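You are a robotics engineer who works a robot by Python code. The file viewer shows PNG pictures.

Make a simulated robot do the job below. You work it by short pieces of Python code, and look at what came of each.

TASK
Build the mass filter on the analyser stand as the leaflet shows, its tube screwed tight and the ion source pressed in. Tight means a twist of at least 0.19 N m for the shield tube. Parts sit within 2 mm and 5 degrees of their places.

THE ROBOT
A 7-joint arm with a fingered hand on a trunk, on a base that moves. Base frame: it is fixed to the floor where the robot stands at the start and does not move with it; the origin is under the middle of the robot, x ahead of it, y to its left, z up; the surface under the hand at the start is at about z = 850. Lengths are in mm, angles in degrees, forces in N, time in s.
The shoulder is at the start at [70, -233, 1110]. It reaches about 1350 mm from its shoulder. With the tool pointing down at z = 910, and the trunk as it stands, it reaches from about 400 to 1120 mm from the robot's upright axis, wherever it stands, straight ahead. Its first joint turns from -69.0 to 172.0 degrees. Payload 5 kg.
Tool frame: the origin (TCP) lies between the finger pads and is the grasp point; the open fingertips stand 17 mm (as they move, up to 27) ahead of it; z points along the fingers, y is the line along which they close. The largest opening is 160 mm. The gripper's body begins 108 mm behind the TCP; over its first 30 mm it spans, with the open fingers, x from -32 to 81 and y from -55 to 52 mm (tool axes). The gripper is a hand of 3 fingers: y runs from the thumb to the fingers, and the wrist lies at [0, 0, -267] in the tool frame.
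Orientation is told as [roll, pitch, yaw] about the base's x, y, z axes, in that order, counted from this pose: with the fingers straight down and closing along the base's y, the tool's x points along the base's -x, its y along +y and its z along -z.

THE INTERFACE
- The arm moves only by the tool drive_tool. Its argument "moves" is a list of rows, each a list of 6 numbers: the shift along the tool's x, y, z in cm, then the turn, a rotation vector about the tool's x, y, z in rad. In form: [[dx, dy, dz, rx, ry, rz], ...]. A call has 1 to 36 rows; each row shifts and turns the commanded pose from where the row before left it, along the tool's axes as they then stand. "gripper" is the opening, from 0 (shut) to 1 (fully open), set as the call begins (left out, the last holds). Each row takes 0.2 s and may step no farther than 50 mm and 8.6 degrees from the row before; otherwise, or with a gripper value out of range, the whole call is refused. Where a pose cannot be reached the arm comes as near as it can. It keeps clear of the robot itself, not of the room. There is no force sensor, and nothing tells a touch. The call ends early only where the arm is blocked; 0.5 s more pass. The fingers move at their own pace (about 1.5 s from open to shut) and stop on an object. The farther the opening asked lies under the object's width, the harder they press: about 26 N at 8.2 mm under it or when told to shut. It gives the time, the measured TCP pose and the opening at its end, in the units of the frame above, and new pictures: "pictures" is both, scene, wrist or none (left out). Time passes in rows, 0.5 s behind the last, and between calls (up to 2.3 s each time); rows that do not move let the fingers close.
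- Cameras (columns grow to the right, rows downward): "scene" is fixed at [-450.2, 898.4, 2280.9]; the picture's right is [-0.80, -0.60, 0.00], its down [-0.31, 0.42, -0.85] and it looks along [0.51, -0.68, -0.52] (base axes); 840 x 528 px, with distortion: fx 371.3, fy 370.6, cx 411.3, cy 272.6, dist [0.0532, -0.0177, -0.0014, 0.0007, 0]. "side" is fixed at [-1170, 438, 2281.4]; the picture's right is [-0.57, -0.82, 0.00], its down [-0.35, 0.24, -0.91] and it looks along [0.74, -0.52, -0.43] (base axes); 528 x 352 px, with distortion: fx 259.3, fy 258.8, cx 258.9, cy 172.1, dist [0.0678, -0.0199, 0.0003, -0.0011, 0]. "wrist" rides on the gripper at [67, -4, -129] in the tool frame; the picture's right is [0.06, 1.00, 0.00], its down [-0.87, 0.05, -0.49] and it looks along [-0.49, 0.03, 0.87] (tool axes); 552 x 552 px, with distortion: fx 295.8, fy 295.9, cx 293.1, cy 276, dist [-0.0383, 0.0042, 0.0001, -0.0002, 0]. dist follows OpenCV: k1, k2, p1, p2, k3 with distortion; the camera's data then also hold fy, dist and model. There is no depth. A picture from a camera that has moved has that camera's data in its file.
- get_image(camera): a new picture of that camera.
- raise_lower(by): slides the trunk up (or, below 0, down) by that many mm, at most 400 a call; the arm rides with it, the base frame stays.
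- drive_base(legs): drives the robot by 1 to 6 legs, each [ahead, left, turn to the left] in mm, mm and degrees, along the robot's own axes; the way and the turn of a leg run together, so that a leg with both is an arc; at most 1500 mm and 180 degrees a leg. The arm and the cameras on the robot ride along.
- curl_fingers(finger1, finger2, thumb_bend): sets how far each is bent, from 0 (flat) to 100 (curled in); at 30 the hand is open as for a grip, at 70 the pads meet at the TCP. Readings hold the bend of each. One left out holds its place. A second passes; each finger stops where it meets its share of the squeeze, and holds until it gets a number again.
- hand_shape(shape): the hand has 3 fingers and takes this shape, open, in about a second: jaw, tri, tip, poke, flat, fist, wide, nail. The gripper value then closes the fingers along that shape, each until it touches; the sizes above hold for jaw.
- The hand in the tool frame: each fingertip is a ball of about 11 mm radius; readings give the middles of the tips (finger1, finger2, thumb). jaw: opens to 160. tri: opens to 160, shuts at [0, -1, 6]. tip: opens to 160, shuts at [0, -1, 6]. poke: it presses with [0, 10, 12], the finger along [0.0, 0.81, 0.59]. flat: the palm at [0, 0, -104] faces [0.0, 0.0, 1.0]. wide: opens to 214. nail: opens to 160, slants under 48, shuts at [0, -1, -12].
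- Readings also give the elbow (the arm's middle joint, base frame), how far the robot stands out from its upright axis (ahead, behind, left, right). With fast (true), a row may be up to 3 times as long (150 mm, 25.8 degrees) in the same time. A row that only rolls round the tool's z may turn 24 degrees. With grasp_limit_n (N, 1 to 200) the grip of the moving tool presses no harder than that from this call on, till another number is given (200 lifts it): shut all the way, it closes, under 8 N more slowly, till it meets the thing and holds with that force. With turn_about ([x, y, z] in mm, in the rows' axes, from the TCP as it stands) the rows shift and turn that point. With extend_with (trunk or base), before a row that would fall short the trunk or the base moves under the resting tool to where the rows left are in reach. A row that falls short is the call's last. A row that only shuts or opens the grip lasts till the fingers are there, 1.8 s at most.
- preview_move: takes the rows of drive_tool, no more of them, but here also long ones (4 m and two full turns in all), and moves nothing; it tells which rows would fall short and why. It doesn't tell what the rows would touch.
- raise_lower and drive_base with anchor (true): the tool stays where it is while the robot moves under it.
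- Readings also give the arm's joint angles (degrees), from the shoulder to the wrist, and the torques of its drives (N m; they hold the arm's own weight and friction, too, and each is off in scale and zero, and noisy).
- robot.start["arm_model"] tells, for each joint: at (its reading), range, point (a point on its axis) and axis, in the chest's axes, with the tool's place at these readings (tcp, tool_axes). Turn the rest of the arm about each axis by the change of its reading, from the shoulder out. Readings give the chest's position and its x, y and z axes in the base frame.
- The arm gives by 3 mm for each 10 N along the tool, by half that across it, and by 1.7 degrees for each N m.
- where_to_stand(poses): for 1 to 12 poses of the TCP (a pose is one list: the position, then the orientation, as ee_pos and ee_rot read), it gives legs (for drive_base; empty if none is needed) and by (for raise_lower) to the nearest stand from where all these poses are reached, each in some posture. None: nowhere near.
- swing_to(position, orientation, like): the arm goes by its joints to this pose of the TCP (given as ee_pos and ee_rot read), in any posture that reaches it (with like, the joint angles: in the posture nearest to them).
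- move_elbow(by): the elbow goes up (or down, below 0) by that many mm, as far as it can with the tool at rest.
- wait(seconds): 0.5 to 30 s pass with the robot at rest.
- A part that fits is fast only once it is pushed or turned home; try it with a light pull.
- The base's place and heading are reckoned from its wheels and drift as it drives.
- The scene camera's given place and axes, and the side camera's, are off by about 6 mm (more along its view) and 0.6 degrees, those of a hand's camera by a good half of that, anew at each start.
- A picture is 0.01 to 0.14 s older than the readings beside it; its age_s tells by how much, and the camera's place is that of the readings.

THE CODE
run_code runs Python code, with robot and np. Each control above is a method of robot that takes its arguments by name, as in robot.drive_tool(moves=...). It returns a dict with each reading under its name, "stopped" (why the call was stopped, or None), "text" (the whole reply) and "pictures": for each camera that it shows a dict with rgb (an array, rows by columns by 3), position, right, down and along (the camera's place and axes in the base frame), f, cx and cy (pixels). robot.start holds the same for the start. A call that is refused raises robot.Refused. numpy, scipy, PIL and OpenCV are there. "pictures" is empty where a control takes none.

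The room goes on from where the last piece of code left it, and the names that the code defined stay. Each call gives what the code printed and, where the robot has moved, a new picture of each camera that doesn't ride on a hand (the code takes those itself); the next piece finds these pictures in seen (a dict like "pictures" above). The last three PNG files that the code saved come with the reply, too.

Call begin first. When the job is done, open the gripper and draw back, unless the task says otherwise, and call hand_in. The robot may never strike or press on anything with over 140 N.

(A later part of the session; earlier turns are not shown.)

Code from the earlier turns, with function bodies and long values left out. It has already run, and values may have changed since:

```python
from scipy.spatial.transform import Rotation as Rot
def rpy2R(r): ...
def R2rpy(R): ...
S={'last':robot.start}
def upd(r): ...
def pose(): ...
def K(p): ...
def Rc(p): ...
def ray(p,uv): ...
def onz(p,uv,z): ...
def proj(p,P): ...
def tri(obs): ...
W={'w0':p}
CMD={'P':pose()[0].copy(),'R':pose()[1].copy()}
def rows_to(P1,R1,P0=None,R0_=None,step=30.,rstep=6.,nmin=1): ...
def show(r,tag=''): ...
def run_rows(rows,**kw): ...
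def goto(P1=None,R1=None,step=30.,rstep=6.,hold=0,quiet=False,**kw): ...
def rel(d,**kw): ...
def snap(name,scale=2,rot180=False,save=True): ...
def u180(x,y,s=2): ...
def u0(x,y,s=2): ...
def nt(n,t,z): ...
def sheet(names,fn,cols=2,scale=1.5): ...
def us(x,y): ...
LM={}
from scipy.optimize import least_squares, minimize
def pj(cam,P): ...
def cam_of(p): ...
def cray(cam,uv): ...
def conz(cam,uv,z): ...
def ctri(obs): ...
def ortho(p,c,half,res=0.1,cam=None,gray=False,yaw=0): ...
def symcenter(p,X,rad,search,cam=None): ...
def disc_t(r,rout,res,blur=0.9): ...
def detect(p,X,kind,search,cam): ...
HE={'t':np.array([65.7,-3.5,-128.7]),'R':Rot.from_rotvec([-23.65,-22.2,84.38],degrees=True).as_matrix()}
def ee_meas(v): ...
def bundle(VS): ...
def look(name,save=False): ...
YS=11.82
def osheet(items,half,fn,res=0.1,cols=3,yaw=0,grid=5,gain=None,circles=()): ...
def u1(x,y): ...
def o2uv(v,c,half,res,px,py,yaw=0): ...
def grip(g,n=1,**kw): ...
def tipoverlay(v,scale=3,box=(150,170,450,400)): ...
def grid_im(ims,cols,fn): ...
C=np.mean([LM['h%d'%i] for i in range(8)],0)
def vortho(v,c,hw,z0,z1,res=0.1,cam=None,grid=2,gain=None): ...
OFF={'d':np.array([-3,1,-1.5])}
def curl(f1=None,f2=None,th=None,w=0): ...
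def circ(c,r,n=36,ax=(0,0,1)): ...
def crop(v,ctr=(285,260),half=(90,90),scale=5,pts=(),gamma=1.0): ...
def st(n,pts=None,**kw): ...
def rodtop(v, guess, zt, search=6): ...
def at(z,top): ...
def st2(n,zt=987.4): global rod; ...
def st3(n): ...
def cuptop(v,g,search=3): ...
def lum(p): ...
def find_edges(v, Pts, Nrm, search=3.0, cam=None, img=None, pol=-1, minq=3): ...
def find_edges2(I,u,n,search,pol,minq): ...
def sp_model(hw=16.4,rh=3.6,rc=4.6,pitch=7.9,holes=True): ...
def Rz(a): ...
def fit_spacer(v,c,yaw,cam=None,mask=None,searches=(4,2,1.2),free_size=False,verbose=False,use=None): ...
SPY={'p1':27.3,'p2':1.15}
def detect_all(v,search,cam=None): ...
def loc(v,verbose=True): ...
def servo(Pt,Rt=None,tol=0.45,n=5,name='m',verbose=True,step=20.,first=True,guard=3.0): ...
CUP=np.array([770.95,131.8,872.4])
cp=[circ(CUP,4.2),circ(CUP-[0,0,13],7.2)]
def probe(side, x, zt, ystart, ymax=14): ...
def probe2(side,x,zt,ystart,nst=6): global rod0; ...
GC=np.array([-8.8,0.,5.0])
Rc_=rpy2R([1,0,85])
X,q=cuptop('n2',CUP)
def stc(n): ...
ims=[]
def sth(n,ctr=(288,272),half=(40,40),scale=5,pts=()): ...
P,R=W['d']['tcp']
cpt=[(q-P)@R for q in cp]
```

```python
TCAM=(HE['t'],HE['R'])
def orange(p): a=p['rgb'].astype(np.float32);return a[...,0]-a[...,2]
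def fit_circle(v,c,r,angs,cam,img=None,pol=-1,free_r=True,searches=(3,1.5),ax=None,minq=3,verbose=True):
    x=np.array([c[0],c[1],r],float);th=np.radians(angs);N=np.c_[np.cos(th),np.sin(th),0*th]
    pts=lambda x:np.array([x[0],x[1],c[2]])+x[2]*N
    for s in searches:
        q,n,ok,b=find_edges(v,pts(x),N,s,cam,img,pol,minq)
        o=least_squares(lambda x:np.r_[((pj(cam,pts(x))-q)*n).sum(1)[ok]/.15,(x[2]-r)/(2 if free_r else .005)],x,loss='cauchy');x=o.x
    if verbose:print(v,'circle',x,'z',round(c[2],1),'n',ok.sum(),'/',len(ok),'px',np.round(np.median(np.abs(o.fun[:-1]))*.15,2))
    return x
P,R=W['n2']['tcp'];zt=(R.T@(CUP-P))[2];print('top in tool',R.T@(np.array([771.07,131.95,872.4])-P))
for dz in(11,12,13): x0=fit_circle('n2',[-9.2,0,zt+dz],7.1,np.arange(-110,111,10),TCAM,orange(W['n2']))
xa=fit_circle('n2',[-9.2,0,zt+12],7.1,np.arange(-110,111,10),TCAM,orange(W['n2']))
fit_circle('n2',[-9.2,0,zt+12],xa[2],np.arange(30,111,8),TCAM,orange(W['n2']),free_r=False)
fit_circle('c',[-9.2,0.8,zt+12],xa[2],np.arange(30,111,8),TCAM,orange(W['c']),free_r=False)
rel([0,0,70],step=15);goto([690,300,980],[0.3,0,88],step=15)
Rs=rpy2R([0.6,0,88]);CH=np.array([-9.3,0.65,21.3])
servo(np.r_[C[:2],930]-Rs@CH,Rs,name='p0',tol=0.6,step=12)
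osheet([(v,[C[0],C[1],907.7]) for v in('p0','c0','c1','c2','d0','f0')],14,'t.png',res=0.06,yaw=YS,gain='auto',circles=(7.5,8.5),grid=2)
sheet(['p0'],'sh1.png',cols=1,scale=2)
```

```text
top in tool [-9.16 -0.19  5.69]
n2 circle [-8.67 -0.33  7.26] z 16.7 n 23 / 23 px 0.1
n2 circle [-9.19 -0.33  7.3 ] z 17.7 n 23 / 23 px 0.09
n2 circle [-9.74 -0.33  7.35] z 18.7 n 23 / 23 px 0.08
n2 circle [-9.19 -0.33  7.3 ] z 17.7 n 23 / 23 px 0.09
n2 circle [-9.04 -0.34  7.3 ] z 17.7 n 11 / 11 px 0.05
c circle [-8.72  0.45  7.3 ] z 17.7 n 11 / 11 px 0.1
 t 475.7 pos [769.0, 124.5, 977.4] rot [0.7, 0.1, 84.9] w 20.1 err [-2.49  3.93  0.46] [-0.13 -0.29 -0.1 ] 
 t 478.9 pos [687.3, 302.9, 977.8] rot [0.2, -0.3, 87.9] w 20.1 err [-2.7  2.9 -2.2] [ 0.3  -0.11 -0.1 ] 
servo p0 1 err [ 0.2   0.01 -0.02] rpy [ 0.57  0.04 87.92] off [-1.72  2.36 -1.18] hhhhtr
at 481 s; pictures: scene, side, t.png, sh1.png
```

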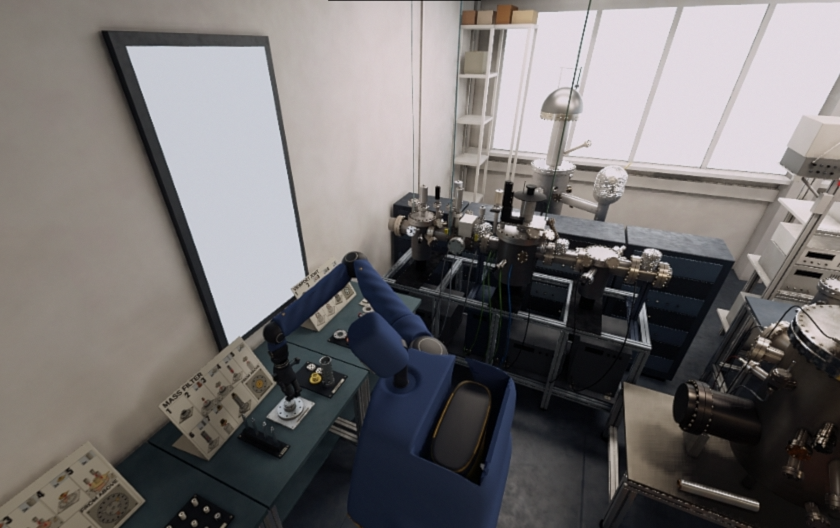

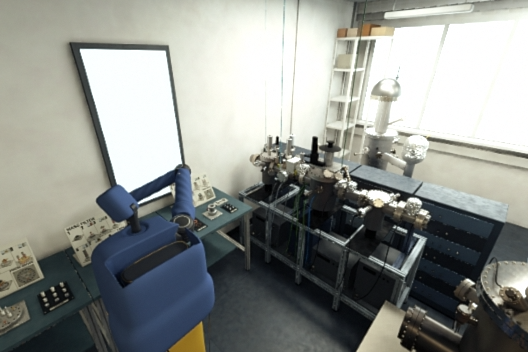

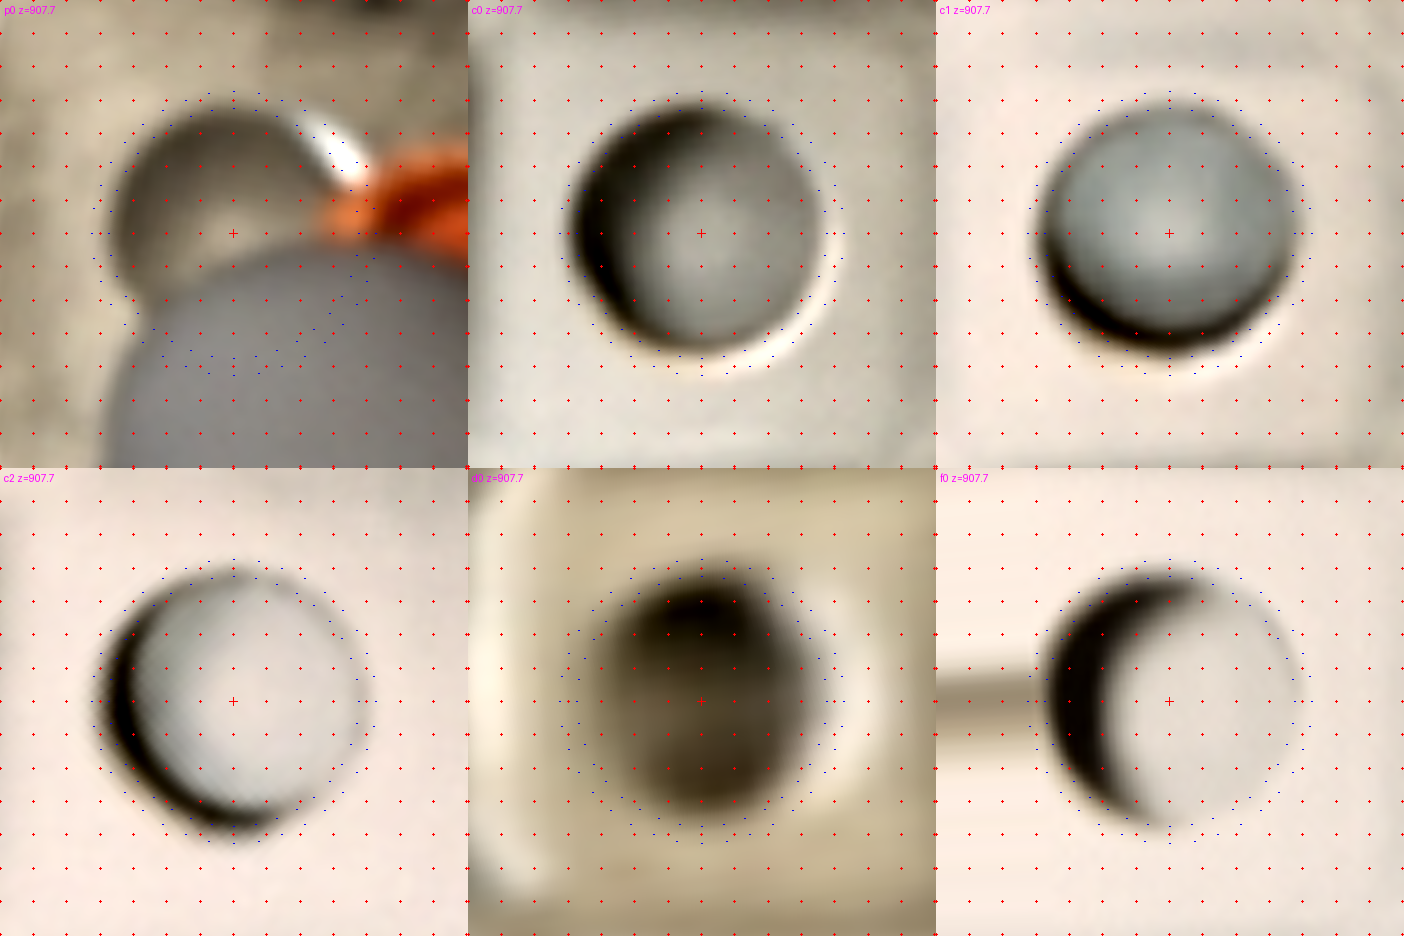

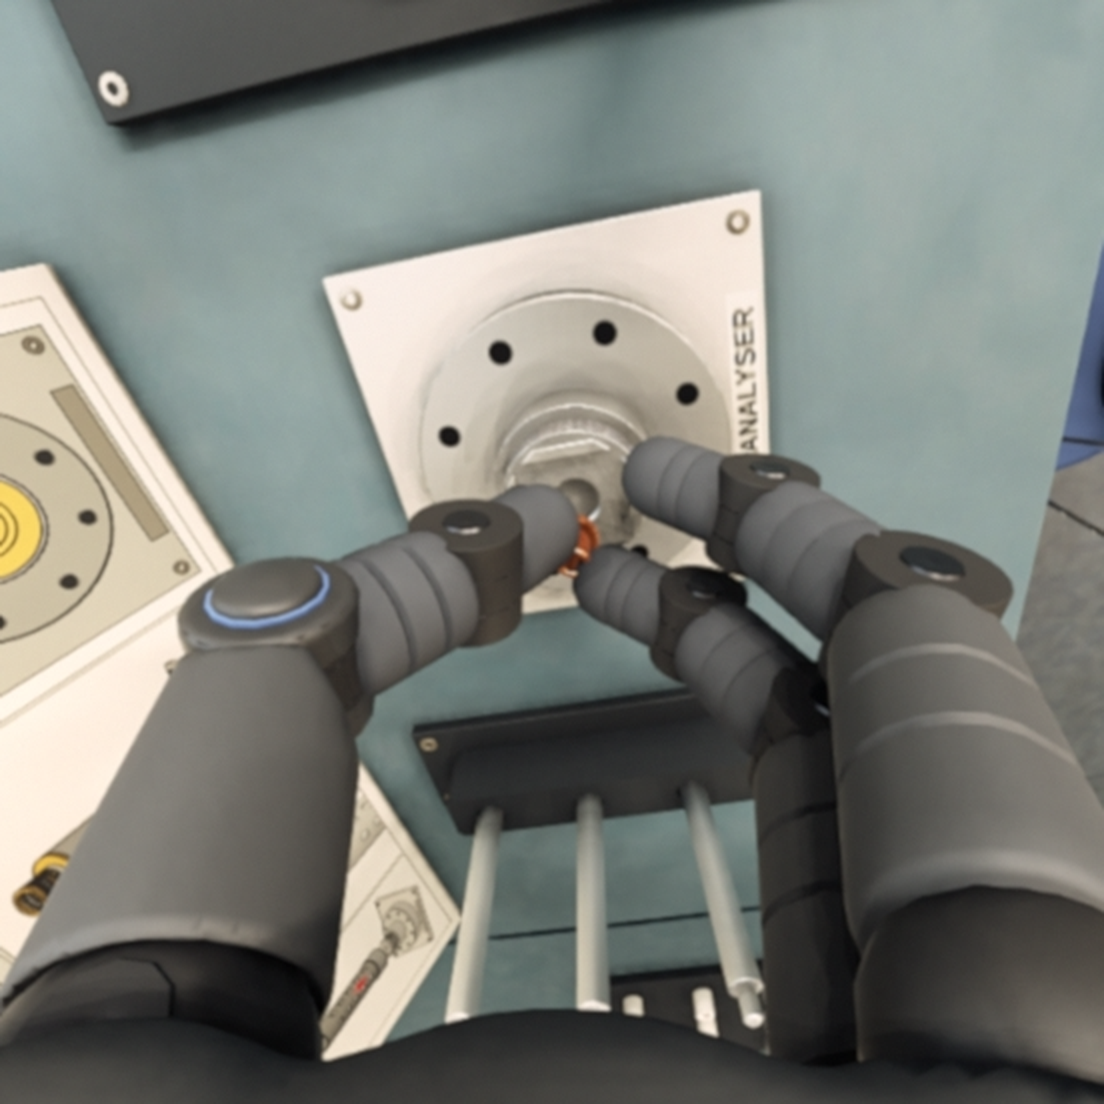

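```python
x=fit_circle('p0',[-8.9,0.5,17.7],7.3,np.arange(30,111,8),TCAM,orange(W['p0']),free_r=False)
CH=np.array([-8.9,0.5,21.3]);ims=[]
rim=[circ([C[0],C[1],908],7.3),circ([C[0],C[1],908],8.3)]
for z in(914,910,908.5):
    P,R=servo(np.r_[C[:2],z]-Rs@CH,Rs,name='p1',tol=0.5 if z>909 else 0.3,step=4,n=4,guard=2.5);print('  cup bottom',P+R@CH-[C[0],C[1],0])
    ims.append(crop('p1',ctr=(288,265),half=(40,40),scale=5,pts=rim,gamma=.8))
grid_im(ims,4,'t.png')
```

```text
p0 circle [-9.04  0.37  7.3 ] z 17.7 n 11 / 11 px 0.08
servo p1 0 err [-0.31 -0.02 -0.08] rpy [ 0.6  -0.03 87.91] off [-1.95  2.36 -1.28] hhhht
  cup bottom [ -0.29  -0.01 913.93]
GUARD: offset [-3.04  4.9  -0.68] was [-1.76  2.37 -1.24]
servo p1 0 err [-1.27  2.53  0.56] rpy [ 0.56 -0.09 88.03] off [-3.04  4.9  -0.68] hhhhtr
  cup bottom [ -1.26   2.56 910.57]
GUARD: offset [-1.28  6.77  1.46] was [-1.76  2.37 -1.24]
servo p1 1 err [0.28 2.31 1.32] rpy [ 0.37 -0.36 88.2 ] off [-1.28  6.77  1.46] hhhht
  cup bottom [  0.34   2.44 909.87]
at 485 s; pictures: scene, side, t.png
```

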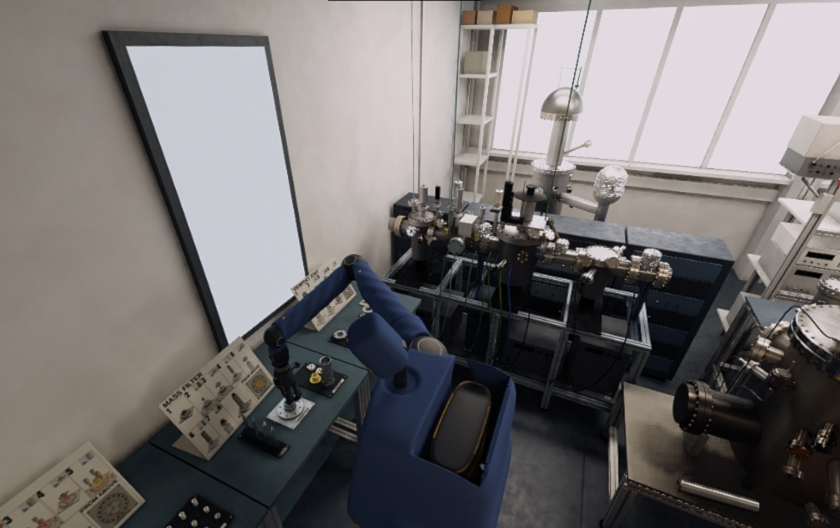

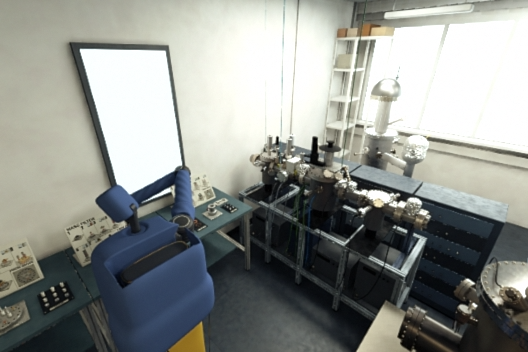

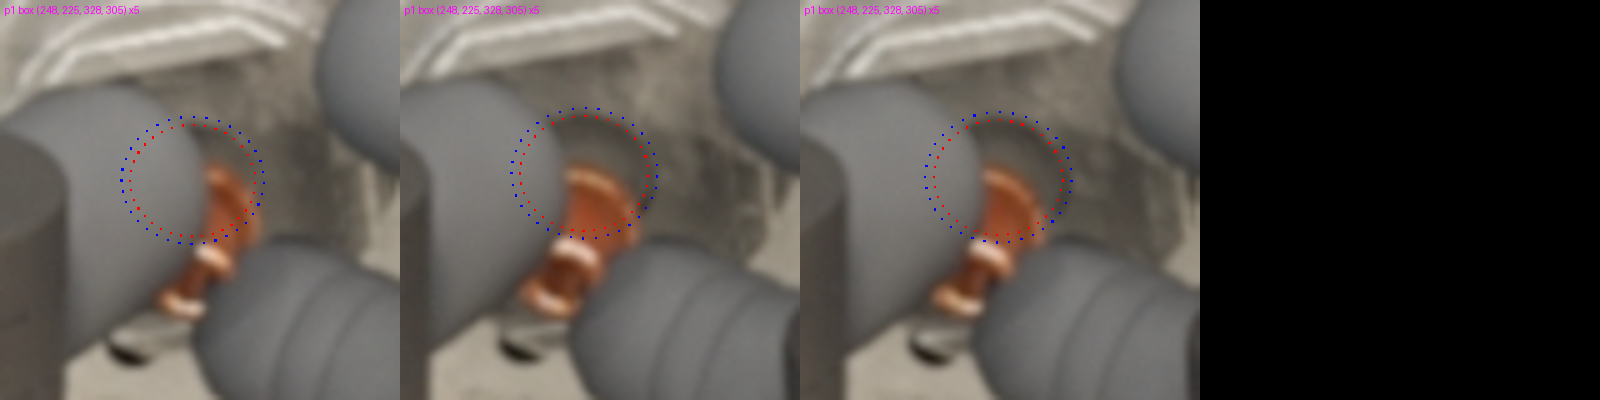

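```python
print(S['last']['fingertips']);ims=[]
rel([0,2,6],step=3,hold=1);look('p2');print(S['last']['fingertips'])
def cup_in_hand(v,g):
    x=fit_circle(v,[g[0],g[1],17.7],7.3,np.arange(25,111,8),TCAM,orange(W[v]),free_r=False,searches=(4,1.5));return np.array([x[0],x[1],21.3])
CH=cup_in_hand('p2',[-8.9,0]);Rs=rpy2R([0.6,0,93])
def cupcrop(v):
    P,R=W[v]['tcp'];ims.append(crop(v,ctr=(288,265),half=(40,40),scale=5,pts=rim+[P+circ([CH[0],CH[1],17.7],7.3)@R.T,P+circ([CH[0],CH[1],5.7],4.4)@R.T],gamma=.8))
cupcrop('p2')
P,R=servo(np.r_[C[:2],914.5]-Rs@CH,Rs,name='p1',tol=0.4,step=4,n=5,guard=2.5);CH=cup_in_hand('p1',CH);print('  cup bottom',P+R@CH-[C[0],C[1],0]);cupcrop('p1')
grid_im(ims,4,'t.png')
```

```text
[[15.0, 20.5, 7.3], [-14.8, 8.6, 5.1], [0.1, -13.1, 5.0]]
 t 486.1 pos [649.1, 298.6, 935.1] rot [0.5, 0.0, 87.9] w 23.5 err [-3.01  2.84 -0.55] [-0.  -0.1 -0.1] 
 loc p2 TCP [650.31 299.48 934.68] [ 0.6   0.01 87.93] vs cmd [-1.79  3.72 -0.97] hhhhtr px 0.04
[[15.0, 20.5, 7.3], [-15.1, 7.1, 5.1], [0.1, -15.2, 6.3]]
p2 circle [-9.72 -2.19  7.3 ] z 17.7 n 11 / 11 px 0.09
servo p1 3 err [-0.25 -0.12  0.15] rpy [ 0.75 -0.01 92.9 ] off [-1.53  4.11 -1.6 ] hhhht
p1 circle [-9.67 -2.23  7.3 ] z 17.7 n 11 / 11 px 0.16
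  cup bottom [ -0.25  -0.17 914.65]
at 489 s; pictures: scene, side, t.png
```

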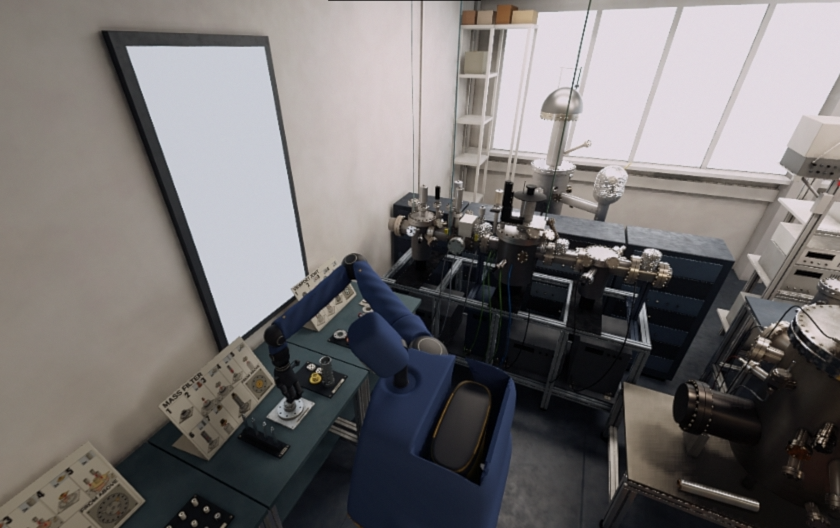

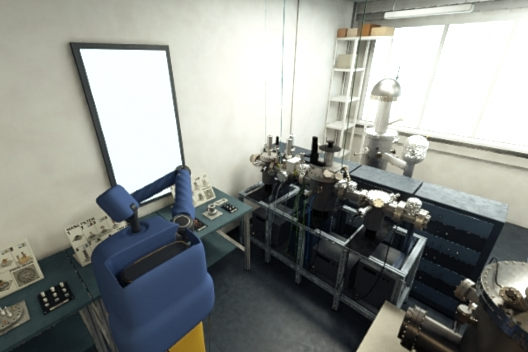

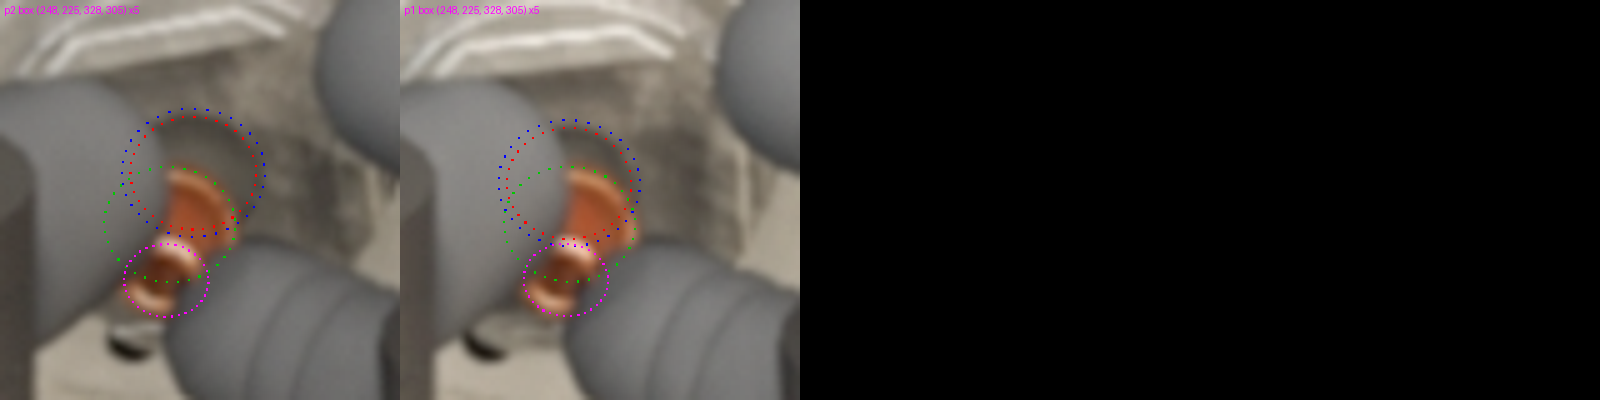

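```python
ims=[]
P,R=servo(np.r_[C[:2],912.8]-Rs@CH,Rs,name='p1',tol=0.35,step=4,n=6,guard=1.8);CH=cup_in_hand('p1',CH);print('  cup bottom',P+R@CH-[C[0],C[1],0],S['last']['fingertips']);cupcrop('p1')
curl(None,71,68.5);snap('p3',save=False);P,R=loc('p3');CH=cup_in_hand('p3',CH);print('  cup bottom',P+R@CH-[C[0],C[1],0]);cupcrop('p3')
grid_im(ims,4,'t.png')
```

```text
servo p1 0 err [0.27 0.18 0.17] rpy [ 0.71  0.01 92.89] off [-1.32  4.26 -1.29] hhhhtr
p1 circle [-9.86 -2.08  7.3 ] z 17.7 n 11 / 11 px 0.13
  cup bottom [  0.09   0.36 912.96] [[15.0, 20.5, 7.3], [-15.1, 7.1, 5.1], [0.1, -15.2, 6.3]]
curl (None, 71, 68.5) [65.0, 71.0, 68.0] [[15.0, 20.5, 7.3], [-15.0, 8.3, 5.3], [0.5, -17.5, 5.2]] 
 loc p3 TCP [648.79 297.57 934.57] [ 0.69 -0.01 92.89] vs cmd [-1.44  4.27 -1.01] hhhhtr px 0.08
p3 circle [-10.06  -2.46   7.3 ] z 17.7 n 3 / 11 px 0.01
  cup bottom [  0.35   0.6  913.24]
at 490 s; pictures: scene, side, t.png
```

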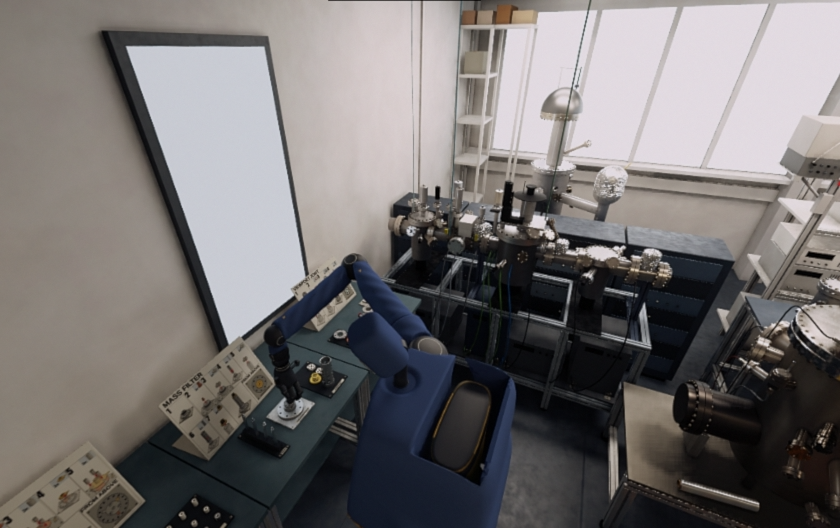

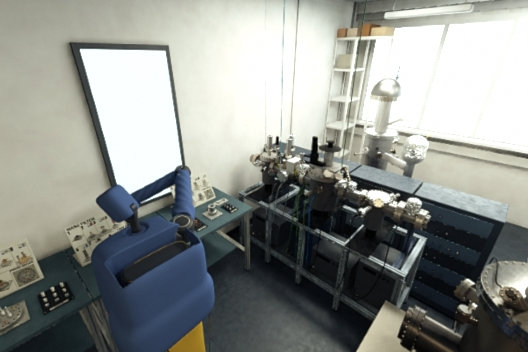

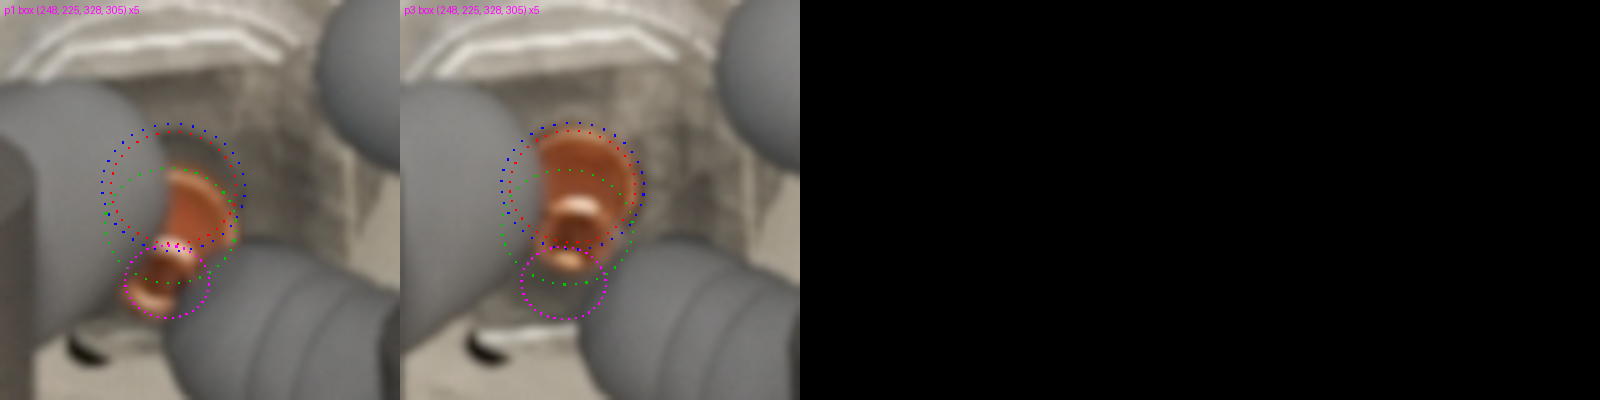

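```python
rel([0,0,15],step=5);upd(robot.hand_shape(shape='jaw')) if False else None
curl(55,58,58);goto(CMD['P']+[0,0,5],[0,0,93],hold=2);look('q0')
goto([645,305,960],[0,0,12],hold=2);look('q1')
goto([645,305,960],[0,0,-50],hold=2);look('q2')
ob=[]
for v in('q0','q1','q2'):
    X,q=cuptop(v,[C[0],C[1],920],3);print(v,X,q);ob.append((v,pj(cam_of(W[v]),X)[0]))
X,e=ctri(ob);print('cup top',X-[C[0],C[1],0],e)
osheet([(v,[C[0],C[1],908]) for v in('q0','q1','q2')],14,'t.png',res=0.06,yaw=YS,circles=(7.3,8.3),grid=2)
```

```text
t 491.3 pos [646.7, 297.1, 947.8] rot [0.8, 0.0, 93.0] w 25.5 err [-3.53  3.8  -2.78] [-0.01  0.2  -0.  ] 
curl (55, 58, 58) [58.0, 66.0, 59.0] [[14.3, 34.5, 7.3], [-14.5, 18.7, 4.6], [-0.4, -34.5, 4.7]] 
 t 493.6 pos [648.2, 296.3, 952.5] rot [0.1, 0.0, 92.9] w 64.3 err [-2.03  3.   -3.08] [-0.01  0.1  -0.1 ] 
 loc q0 TCP [648.44 297.56 953.32] [ 0.09  0.06 92.91] vs cmd [-1.8   4.25 -2.26] hhhhhhht px 0.09
 t 497.3 pos [641.5, 309.1, 959.2] rot [0.0, -0.1, 11.9] w 64.6 err [-3.5  4.1 -0.8] [ 0.02 -0.1  -0.1 ] 
 loc q1 TCP [641.55 309.74 958.31] [-0.03 -0.03 11.97] vs cmd [-3.45  4.74 -1.69] hhhhhhhtr px 0.06
 t 499.9 pos [641.8, 308.9, 958.9] rot [0.0, 0.2, -50.1] w 64.6 err [-3.2  3.9 -1.1] [ 0.15  0.13 -0.1 ] 
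 loc q2 TCP [641.56 309.78 958.34] [ -0.07   0.19 -50.11] vs cmd [-3.44  4.78 -1.66] hhhhhhhttr px 0.07
q0 [649.49 306.76 920.  ] 0.8221055269241333
q1 [649.7  306.87 920.  ] 0.9782311916351318
q2 [649.8 307.  920. ] 0.9413516521453857
cup top [ -0.46  -0.25 919.94] [0.2  0.05 0.17]
at 500 s; pictures: scene, side, t.png
```

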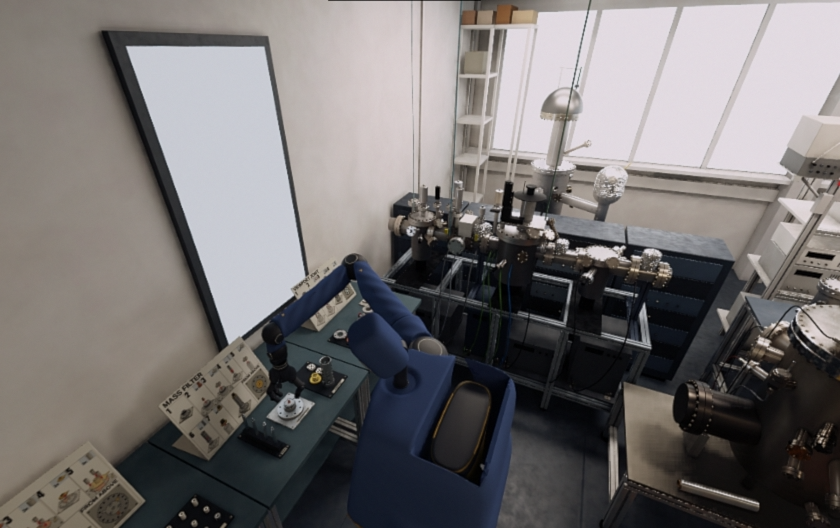

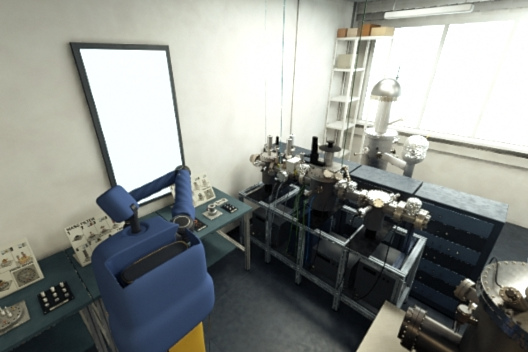

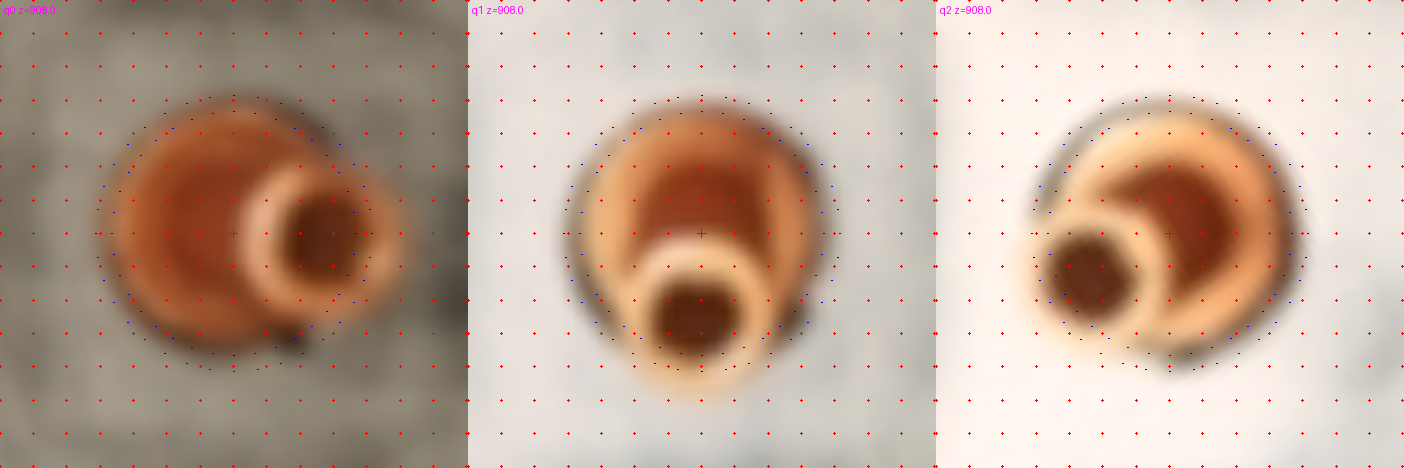

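```python
goto([645,305,1060],[0,0,0]);upd(robot.hand_shape(shape='jaw'));grip(0.3,grasp_limit_n=15)
OFF['d']=np.array([-2.2,4.0,-1.5]);Rp=rpy2R([-1,0,SPY['p2']]);GS=np.array([-0.75,0.5,9.])
goto(np.r_[LM['p2'][:2],1050]-Rp@GS,Rp)
servo(np.r_[LM['p2'][:2],915]-Rp@GS,Rp,name='r0',tol=1);print(fit_spacer('r0',LM['p2'],SPY['p2']))
servo(np.r_[LM['p2'][:2],873]-Rp@GS,Rp,name='r0',tol=0.6,step=10)
servo(np.r_[LM['p2'][:2],868.1]-Rp@GS,Rp,name='r1',tol=0.4,step=4,guard=2);print(S['last']['fingertips'])
sheet(['r1'],'sh1.png',cols=1,scale=2)
```

```text
t 502.3 pos [642.5, 308.3, 1057.9] rot [0.3, 0.0, 0.0] w 64.6 err [-2.5  3.3 -2.1] [ 0.3 -0.   0. ] 
 t 508.1 pos [767.0, 83.5, 1055.8] rot [-0.5, 0.2, 1.1] w 47.8 err [-4.73  3.19 -3.21] [ 0.5   0.21 -0.05] 
servo r0 1 err [-0.47 -0.03 -0.08] rpy [-0.93  0.07  1.15] off [-3.1   3.64 -4.08] tpp
[772.49  80.65   1.84  -0.01   0.27   0.  ]
servo r0 1 err [ 0.16  0.04 -0.18] rpy [-1.01  0.14  1.12] off [-2.3   2.87 -3.49] tp
servo r1 2 err [-0.06 -0.   -0.28] rpy [-0.93  0.07  1.15] off [-2.29  3.96 -2.95] tpp
[[14.2, 34.5, 6.4], [-14.8, 34.1, 6.1], [0.3, -35.3, 4.3]]
at 515 s; pictures: scene, side, sh1.png
```

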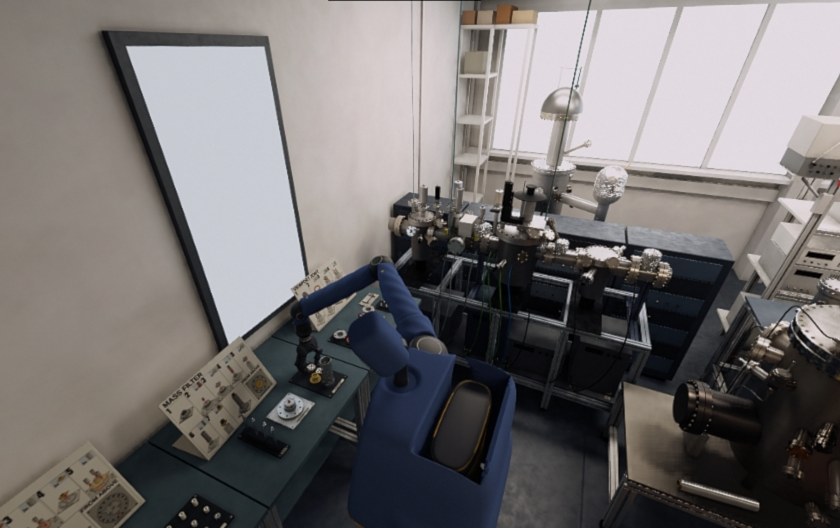

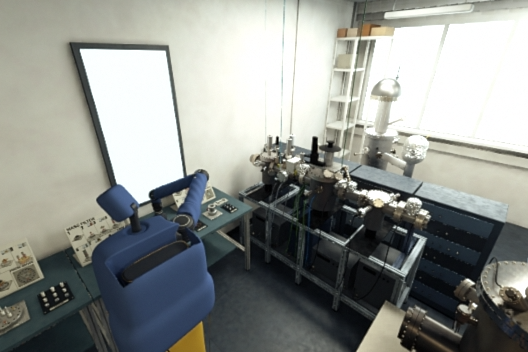

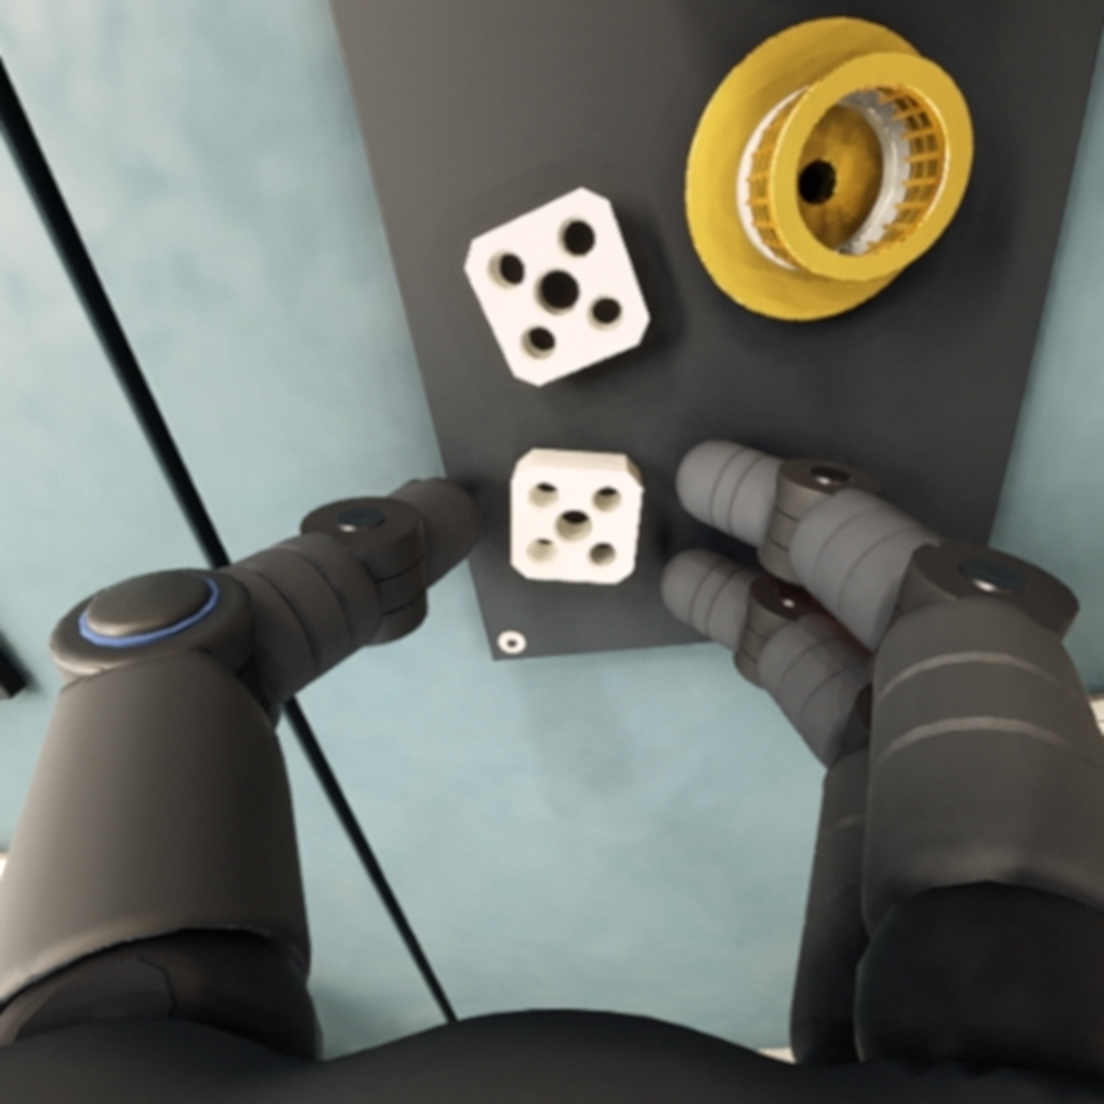

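```python
TH=12.
def sp6_model():
    M,N=sp_model(hw=16.5,rh=3.9,rc=4.85,pitch=8.0);kind=np.where(np.abs(M[:,:2]).max(1)>16,0,1)
    return M,N,kind
def fit_sp6(v,c,Rm,cam,sig_rot=3.,sig_z=1.0,searches=(3,1.5,1.0),sides=True,verbose=True,bottom=True,outer=True):
    # Rm: spacer axes (z = top normal); c: centre of the top face
    M,N,kind=sp6_model();c=np.array(c,float);view=Rm.T@(cam[0]-c);keep=np.ones(len(M),bool)
    facing=(N@view>16.5)&(kind==0);keep&=~facing
    if not sides: keep&=~((kind==0)&(np.abs(N@view)<0.35*np.linalg.norm(view[:2])))
    if not outer: keep&=kind==1
    Mb=M[facing]-[0,0,TH];Nb=N[facing]
    if not bottom:Mb=Mb[:0];Nb=Nb[:0]
    M=np.r_[M[keep],Mb];N=np.r_[N[keep],Nb];kind=np.r_[kind[keep],np.zeros(len(Mb),int)]
    x=np.zeros(8)
    def pose_(x): return c+x[:3],Rm@Rot.from_rotvec(np.radians(x[3:6])).as_matrix()
    def pts(x):
        cc,RR=pose_(x);return (M+N*np.where(kind==0,x[6],x[7])[:,None])@RR.T+cc
    for s in searches:
        q,n,ok,b=find_edges(v,pts(x),N@pose_(x)[1].T,s,cam,minq=2)
        def f(x): return np.r_[((pj(cam,pts(x))-q)*n).sum(1)[ok]/.2,x[3:5]/sig_rot,(Rm[:,2]@x[:3])/sig_z,x[6:8]/.3]
        o=least_squares(f,x,loss='cauchy',f_scale=1.5);x=o.x
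    cc,RR=pose_(x)
    if verbose:print(v,'spacer c',cc,'drot',x[3:6],'size',x[6:8],'n',ok.sum(),'px',np.round(np.median(np.abs(o.fun[:-5]))*.2,2))
    return cc,RR,pts(x)
P,R=W['r1']['tcp'];c0=R.T@(LM['p2']-P);Rm0=R.T@Rz(SPY['p2']);print(c0)
c1,Rm1,_=fit_sp6('r1',c0,Rm0,TCAM)
ACT=['p1'];ims=[]
r=grip(0.24,n=2);r=grip(0.0,n=6,grasp_limit_n=12);print(r['width'],r['fingertips'])
for n,dz in(('s0',0),('s1',3),('s2',12)):
    if dz:rel([0,0,dz],step=4,hold=1)
    snap(n,save=False);P,R=loc(n);c1,Rm1,pp=fit_sp6(n,c0,Rm0,TCAM,sides=False);ims.append(crop(n,ctr=(288,260),half=(60,50),scale=4,pts=[P+pp@R.T]))
grid_im(ims,3,'t.png')
```

```text
[-0.82  0.49  8.72]
r1 spacer c [-2.33  0.49 12.33] drot [ 0.4  -3.12  0.3 ] size [0.33 0.45] n 105 px 0.14
26.5 [[15.5, 23.1, 6.0], [-14.6, 23.8, 6.1], [0.4, -24.7, 5.3]]
 loc s0 TCP [771.65  80.36 877.39] [-1.    0.08  1.13] vs cmd [-2.31  4.   -2.39] tp px 0.11
s0 spacer c [-1.61 -0.12 10.67] drot [ 1.82 -2.88 -0.  ] size [0.05 0.43] n 76 px 0.14
 t 518.9 pos [768.6, 79.2, 879.3] rot [-1.0, 0.0, 1.1] w 26.2 err [-5.36  2.85 -3.48] [-0.    0.   -0.05] 
 loc s1 TCP [770.88  79.33 878.97] [-1.01  0.08  1.14] vs cmd [-3.08  2.98 -3.81] tp px 0.16
s1 spacer c [-2.19 -0.38 12.09] drot [ 3.53 -2.63  0.37] size [0.22 0.39] n 75 px 0.14
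 t 519.8 pos [771.7, 79.5, 894.3] rot [-0.9, 0.0, 1.1] w 26.2 err [-2.26  3.15 -0.48] [ 0.1   0.   -0.05] 
 loc s2 TCP [771.31  79.32 892.5 ] [-0.93  0.05  1.13] vs cmd [-2.65  2.97 -2.28] tp px 0.42
s2 spacer c [-1.98 -0.47 11.86] drot [ 2.75 -2.89 -0.12] size [0.19 0.4 ] n 77 px 0.15
at 520 s; pictures: scene, side, t.png
```

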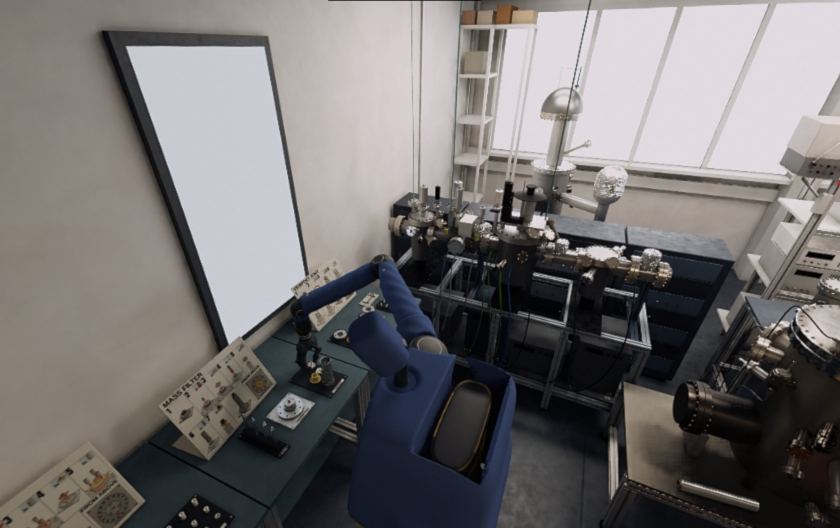

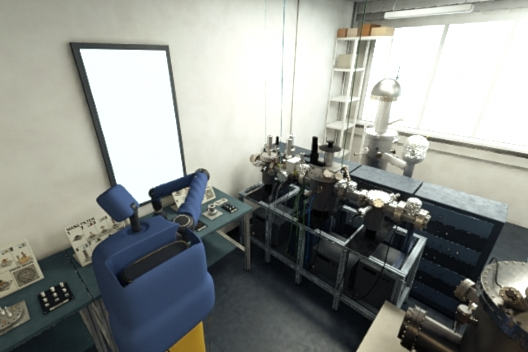

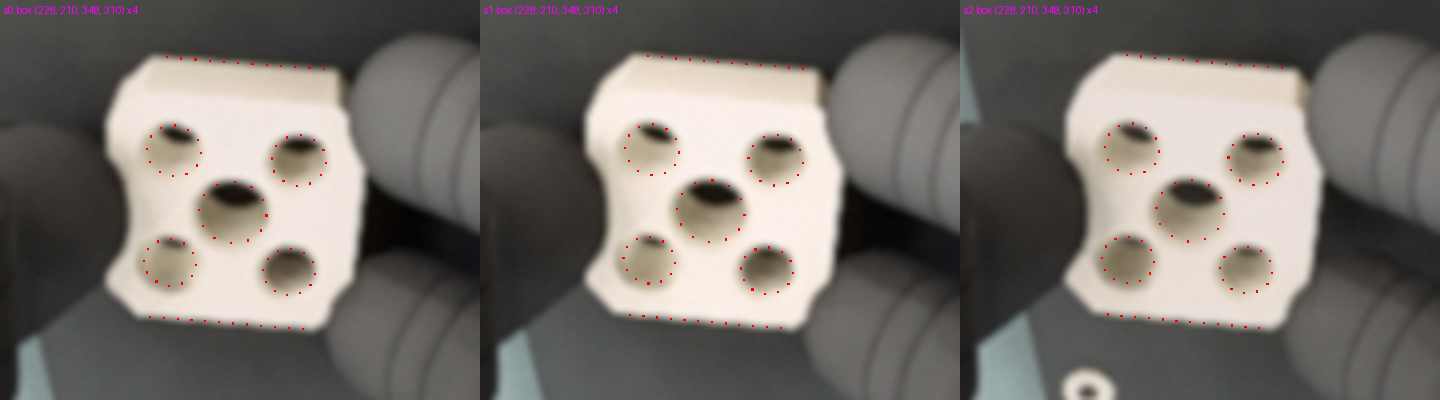

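```python
def learn_model(v,c,Rm,cam,th=TH):
    M,N,kind=sp6_model();view=Rm.T@(cam[0]-c);facing=(N@view>16.5)&(kind==0);side=(kind==0)&(np.abs(N@view)<0.35*np.linalg.norm(view[:2]))
    M=M.copy();M[facing,2]=-th;keep=~side;M=M[keep];N=N[keep]
    q,n,ok,b=find_edges(v,M@Rm.T+c,N@Rm.T,2.0,cam,minq=2)
    d=cray(cam,q)@Rm;o=view;t=(M[:,2]-o[2])/d[:,2];Q=o+d*t[:,None]
    return Q[ok],N[ok]
def fit_learned(v,mod,c,Rm,cam,sig_rot=2.,sig_z=0.7,searches=(3,1.5,1.0),verbose=True):
    M,N=mod;x=np.zeros(6);c=np.array(c,float)
    def pose_(x): return c+x[:3],Rm@Rot.from_rotvec(np.radians(x[3:6])).as_matrix()
    def pts(x): cc,RR=pose_(x);return M@RR.T+cc
    for s in searches:
        q,n,ok,b=find_edges(v,pts(x),N@pose_(x)[1].T,s,cam,minq=2)
        def f(x): return np.r_[np.arcsinh(((pj(cam,pts(x))-q)*n).sum(1)[ok]/.25),x[3:5]/sig_rot,(Rm[:,2]@x[:3])/sig_z*2]
        o=least_squares(f,x);x=o.x
    cc,RR=pose_(x)
    if verbose:print(v,'c',cc,'drot',x[3:6],'bottom',cc-TH*RR[:,2],'n',ok.sum(),'px',np.round(np.median(np.abs(o.fun[:-3]))*.25,2))
    return cc,RR,pts(x)
mod=learn_model('r1',c0,Rm0,TCAM);M=mod[0];print('front bottom x',M[M[:,2]<-1][:,0].mean(),'far x',M[(M[:,0]>15)][:,0].mean())
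for n in('r1','s0','s1','s2'): c1,Rm1,pp=fit_learned(n,mod,c0,Rm0,TCAM)
rel([0,0,150],step=20);goto([655,300,1040],[0,0,YS],step=20)
OFF['d']=np.array([-3.3,4.3,-2.5])
Rt=Rz(YS)@Rm1.T;print('tool rpy',R2rpy(Rt))
servo(np.r_[C[:2],955]-Rt@c1,Rt,name='t0',tol=0.7,step=15);c1,Rm1,pp=fit_learned('t0',mod,c0,Rm0,TCAM)
sheet(['t0'],'sh1.png',cols=1,scale=2)
```

```text
front bottom x -16.189808312170445 far x 16.57046133595941
r1 c [-0.81  0.48  8.72] drot [ 0.04 -0.02  0.02] bottom [-0.83  0.69 20.72] n 84 px 0.0
s0 c [-0.84 -0.05  8.56] drot [ 1.3   0.23 -0.35] bottom [-0.81  0.42 20.55] n 79 px 0.09
s1 c [-0.76 -0.34  8.73] drot [ 2.74  0.27 -0.18] bottom [-0.72  0.42 20.71] n 78 px 0.13
s2 c [-0.71 -0.4   8.73] drot [ 2.41  0.31 -0.33] bottom [-0.66  0.3  20.71] n 79 px 0.13
 t 521.9 pos [772.1, 79.0, 1043.3] rot [-0.9, 0.0, 1.1] w 26.2 err [-1.86  2.65 -1.48] [ 0.1   0.   -0.05] 
 t 524.8 pos [652.6, 303.6, 1036.6] rot [-0.2, -0.2, 11.6] w 0.0 err [-2.4  3.6 -3.4] [-0.16 -0.24 -0.22] 
tool rpy [-3.34 -0.23 12.15]
servo t0 1 err [0.11 0.3  0.02] rpy [-3.19 -0.5  12.17] off [-3.67  3.92 -1.76] hhhhhttr
t0 c [-1.39 -0.05  8.7 ] drot [ 0.15  4.84 -4.46] bottom [-0.4   0.21 20.66] n 27 px 0.3
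at 527 s; pictures: scene, side, sh1.png
```

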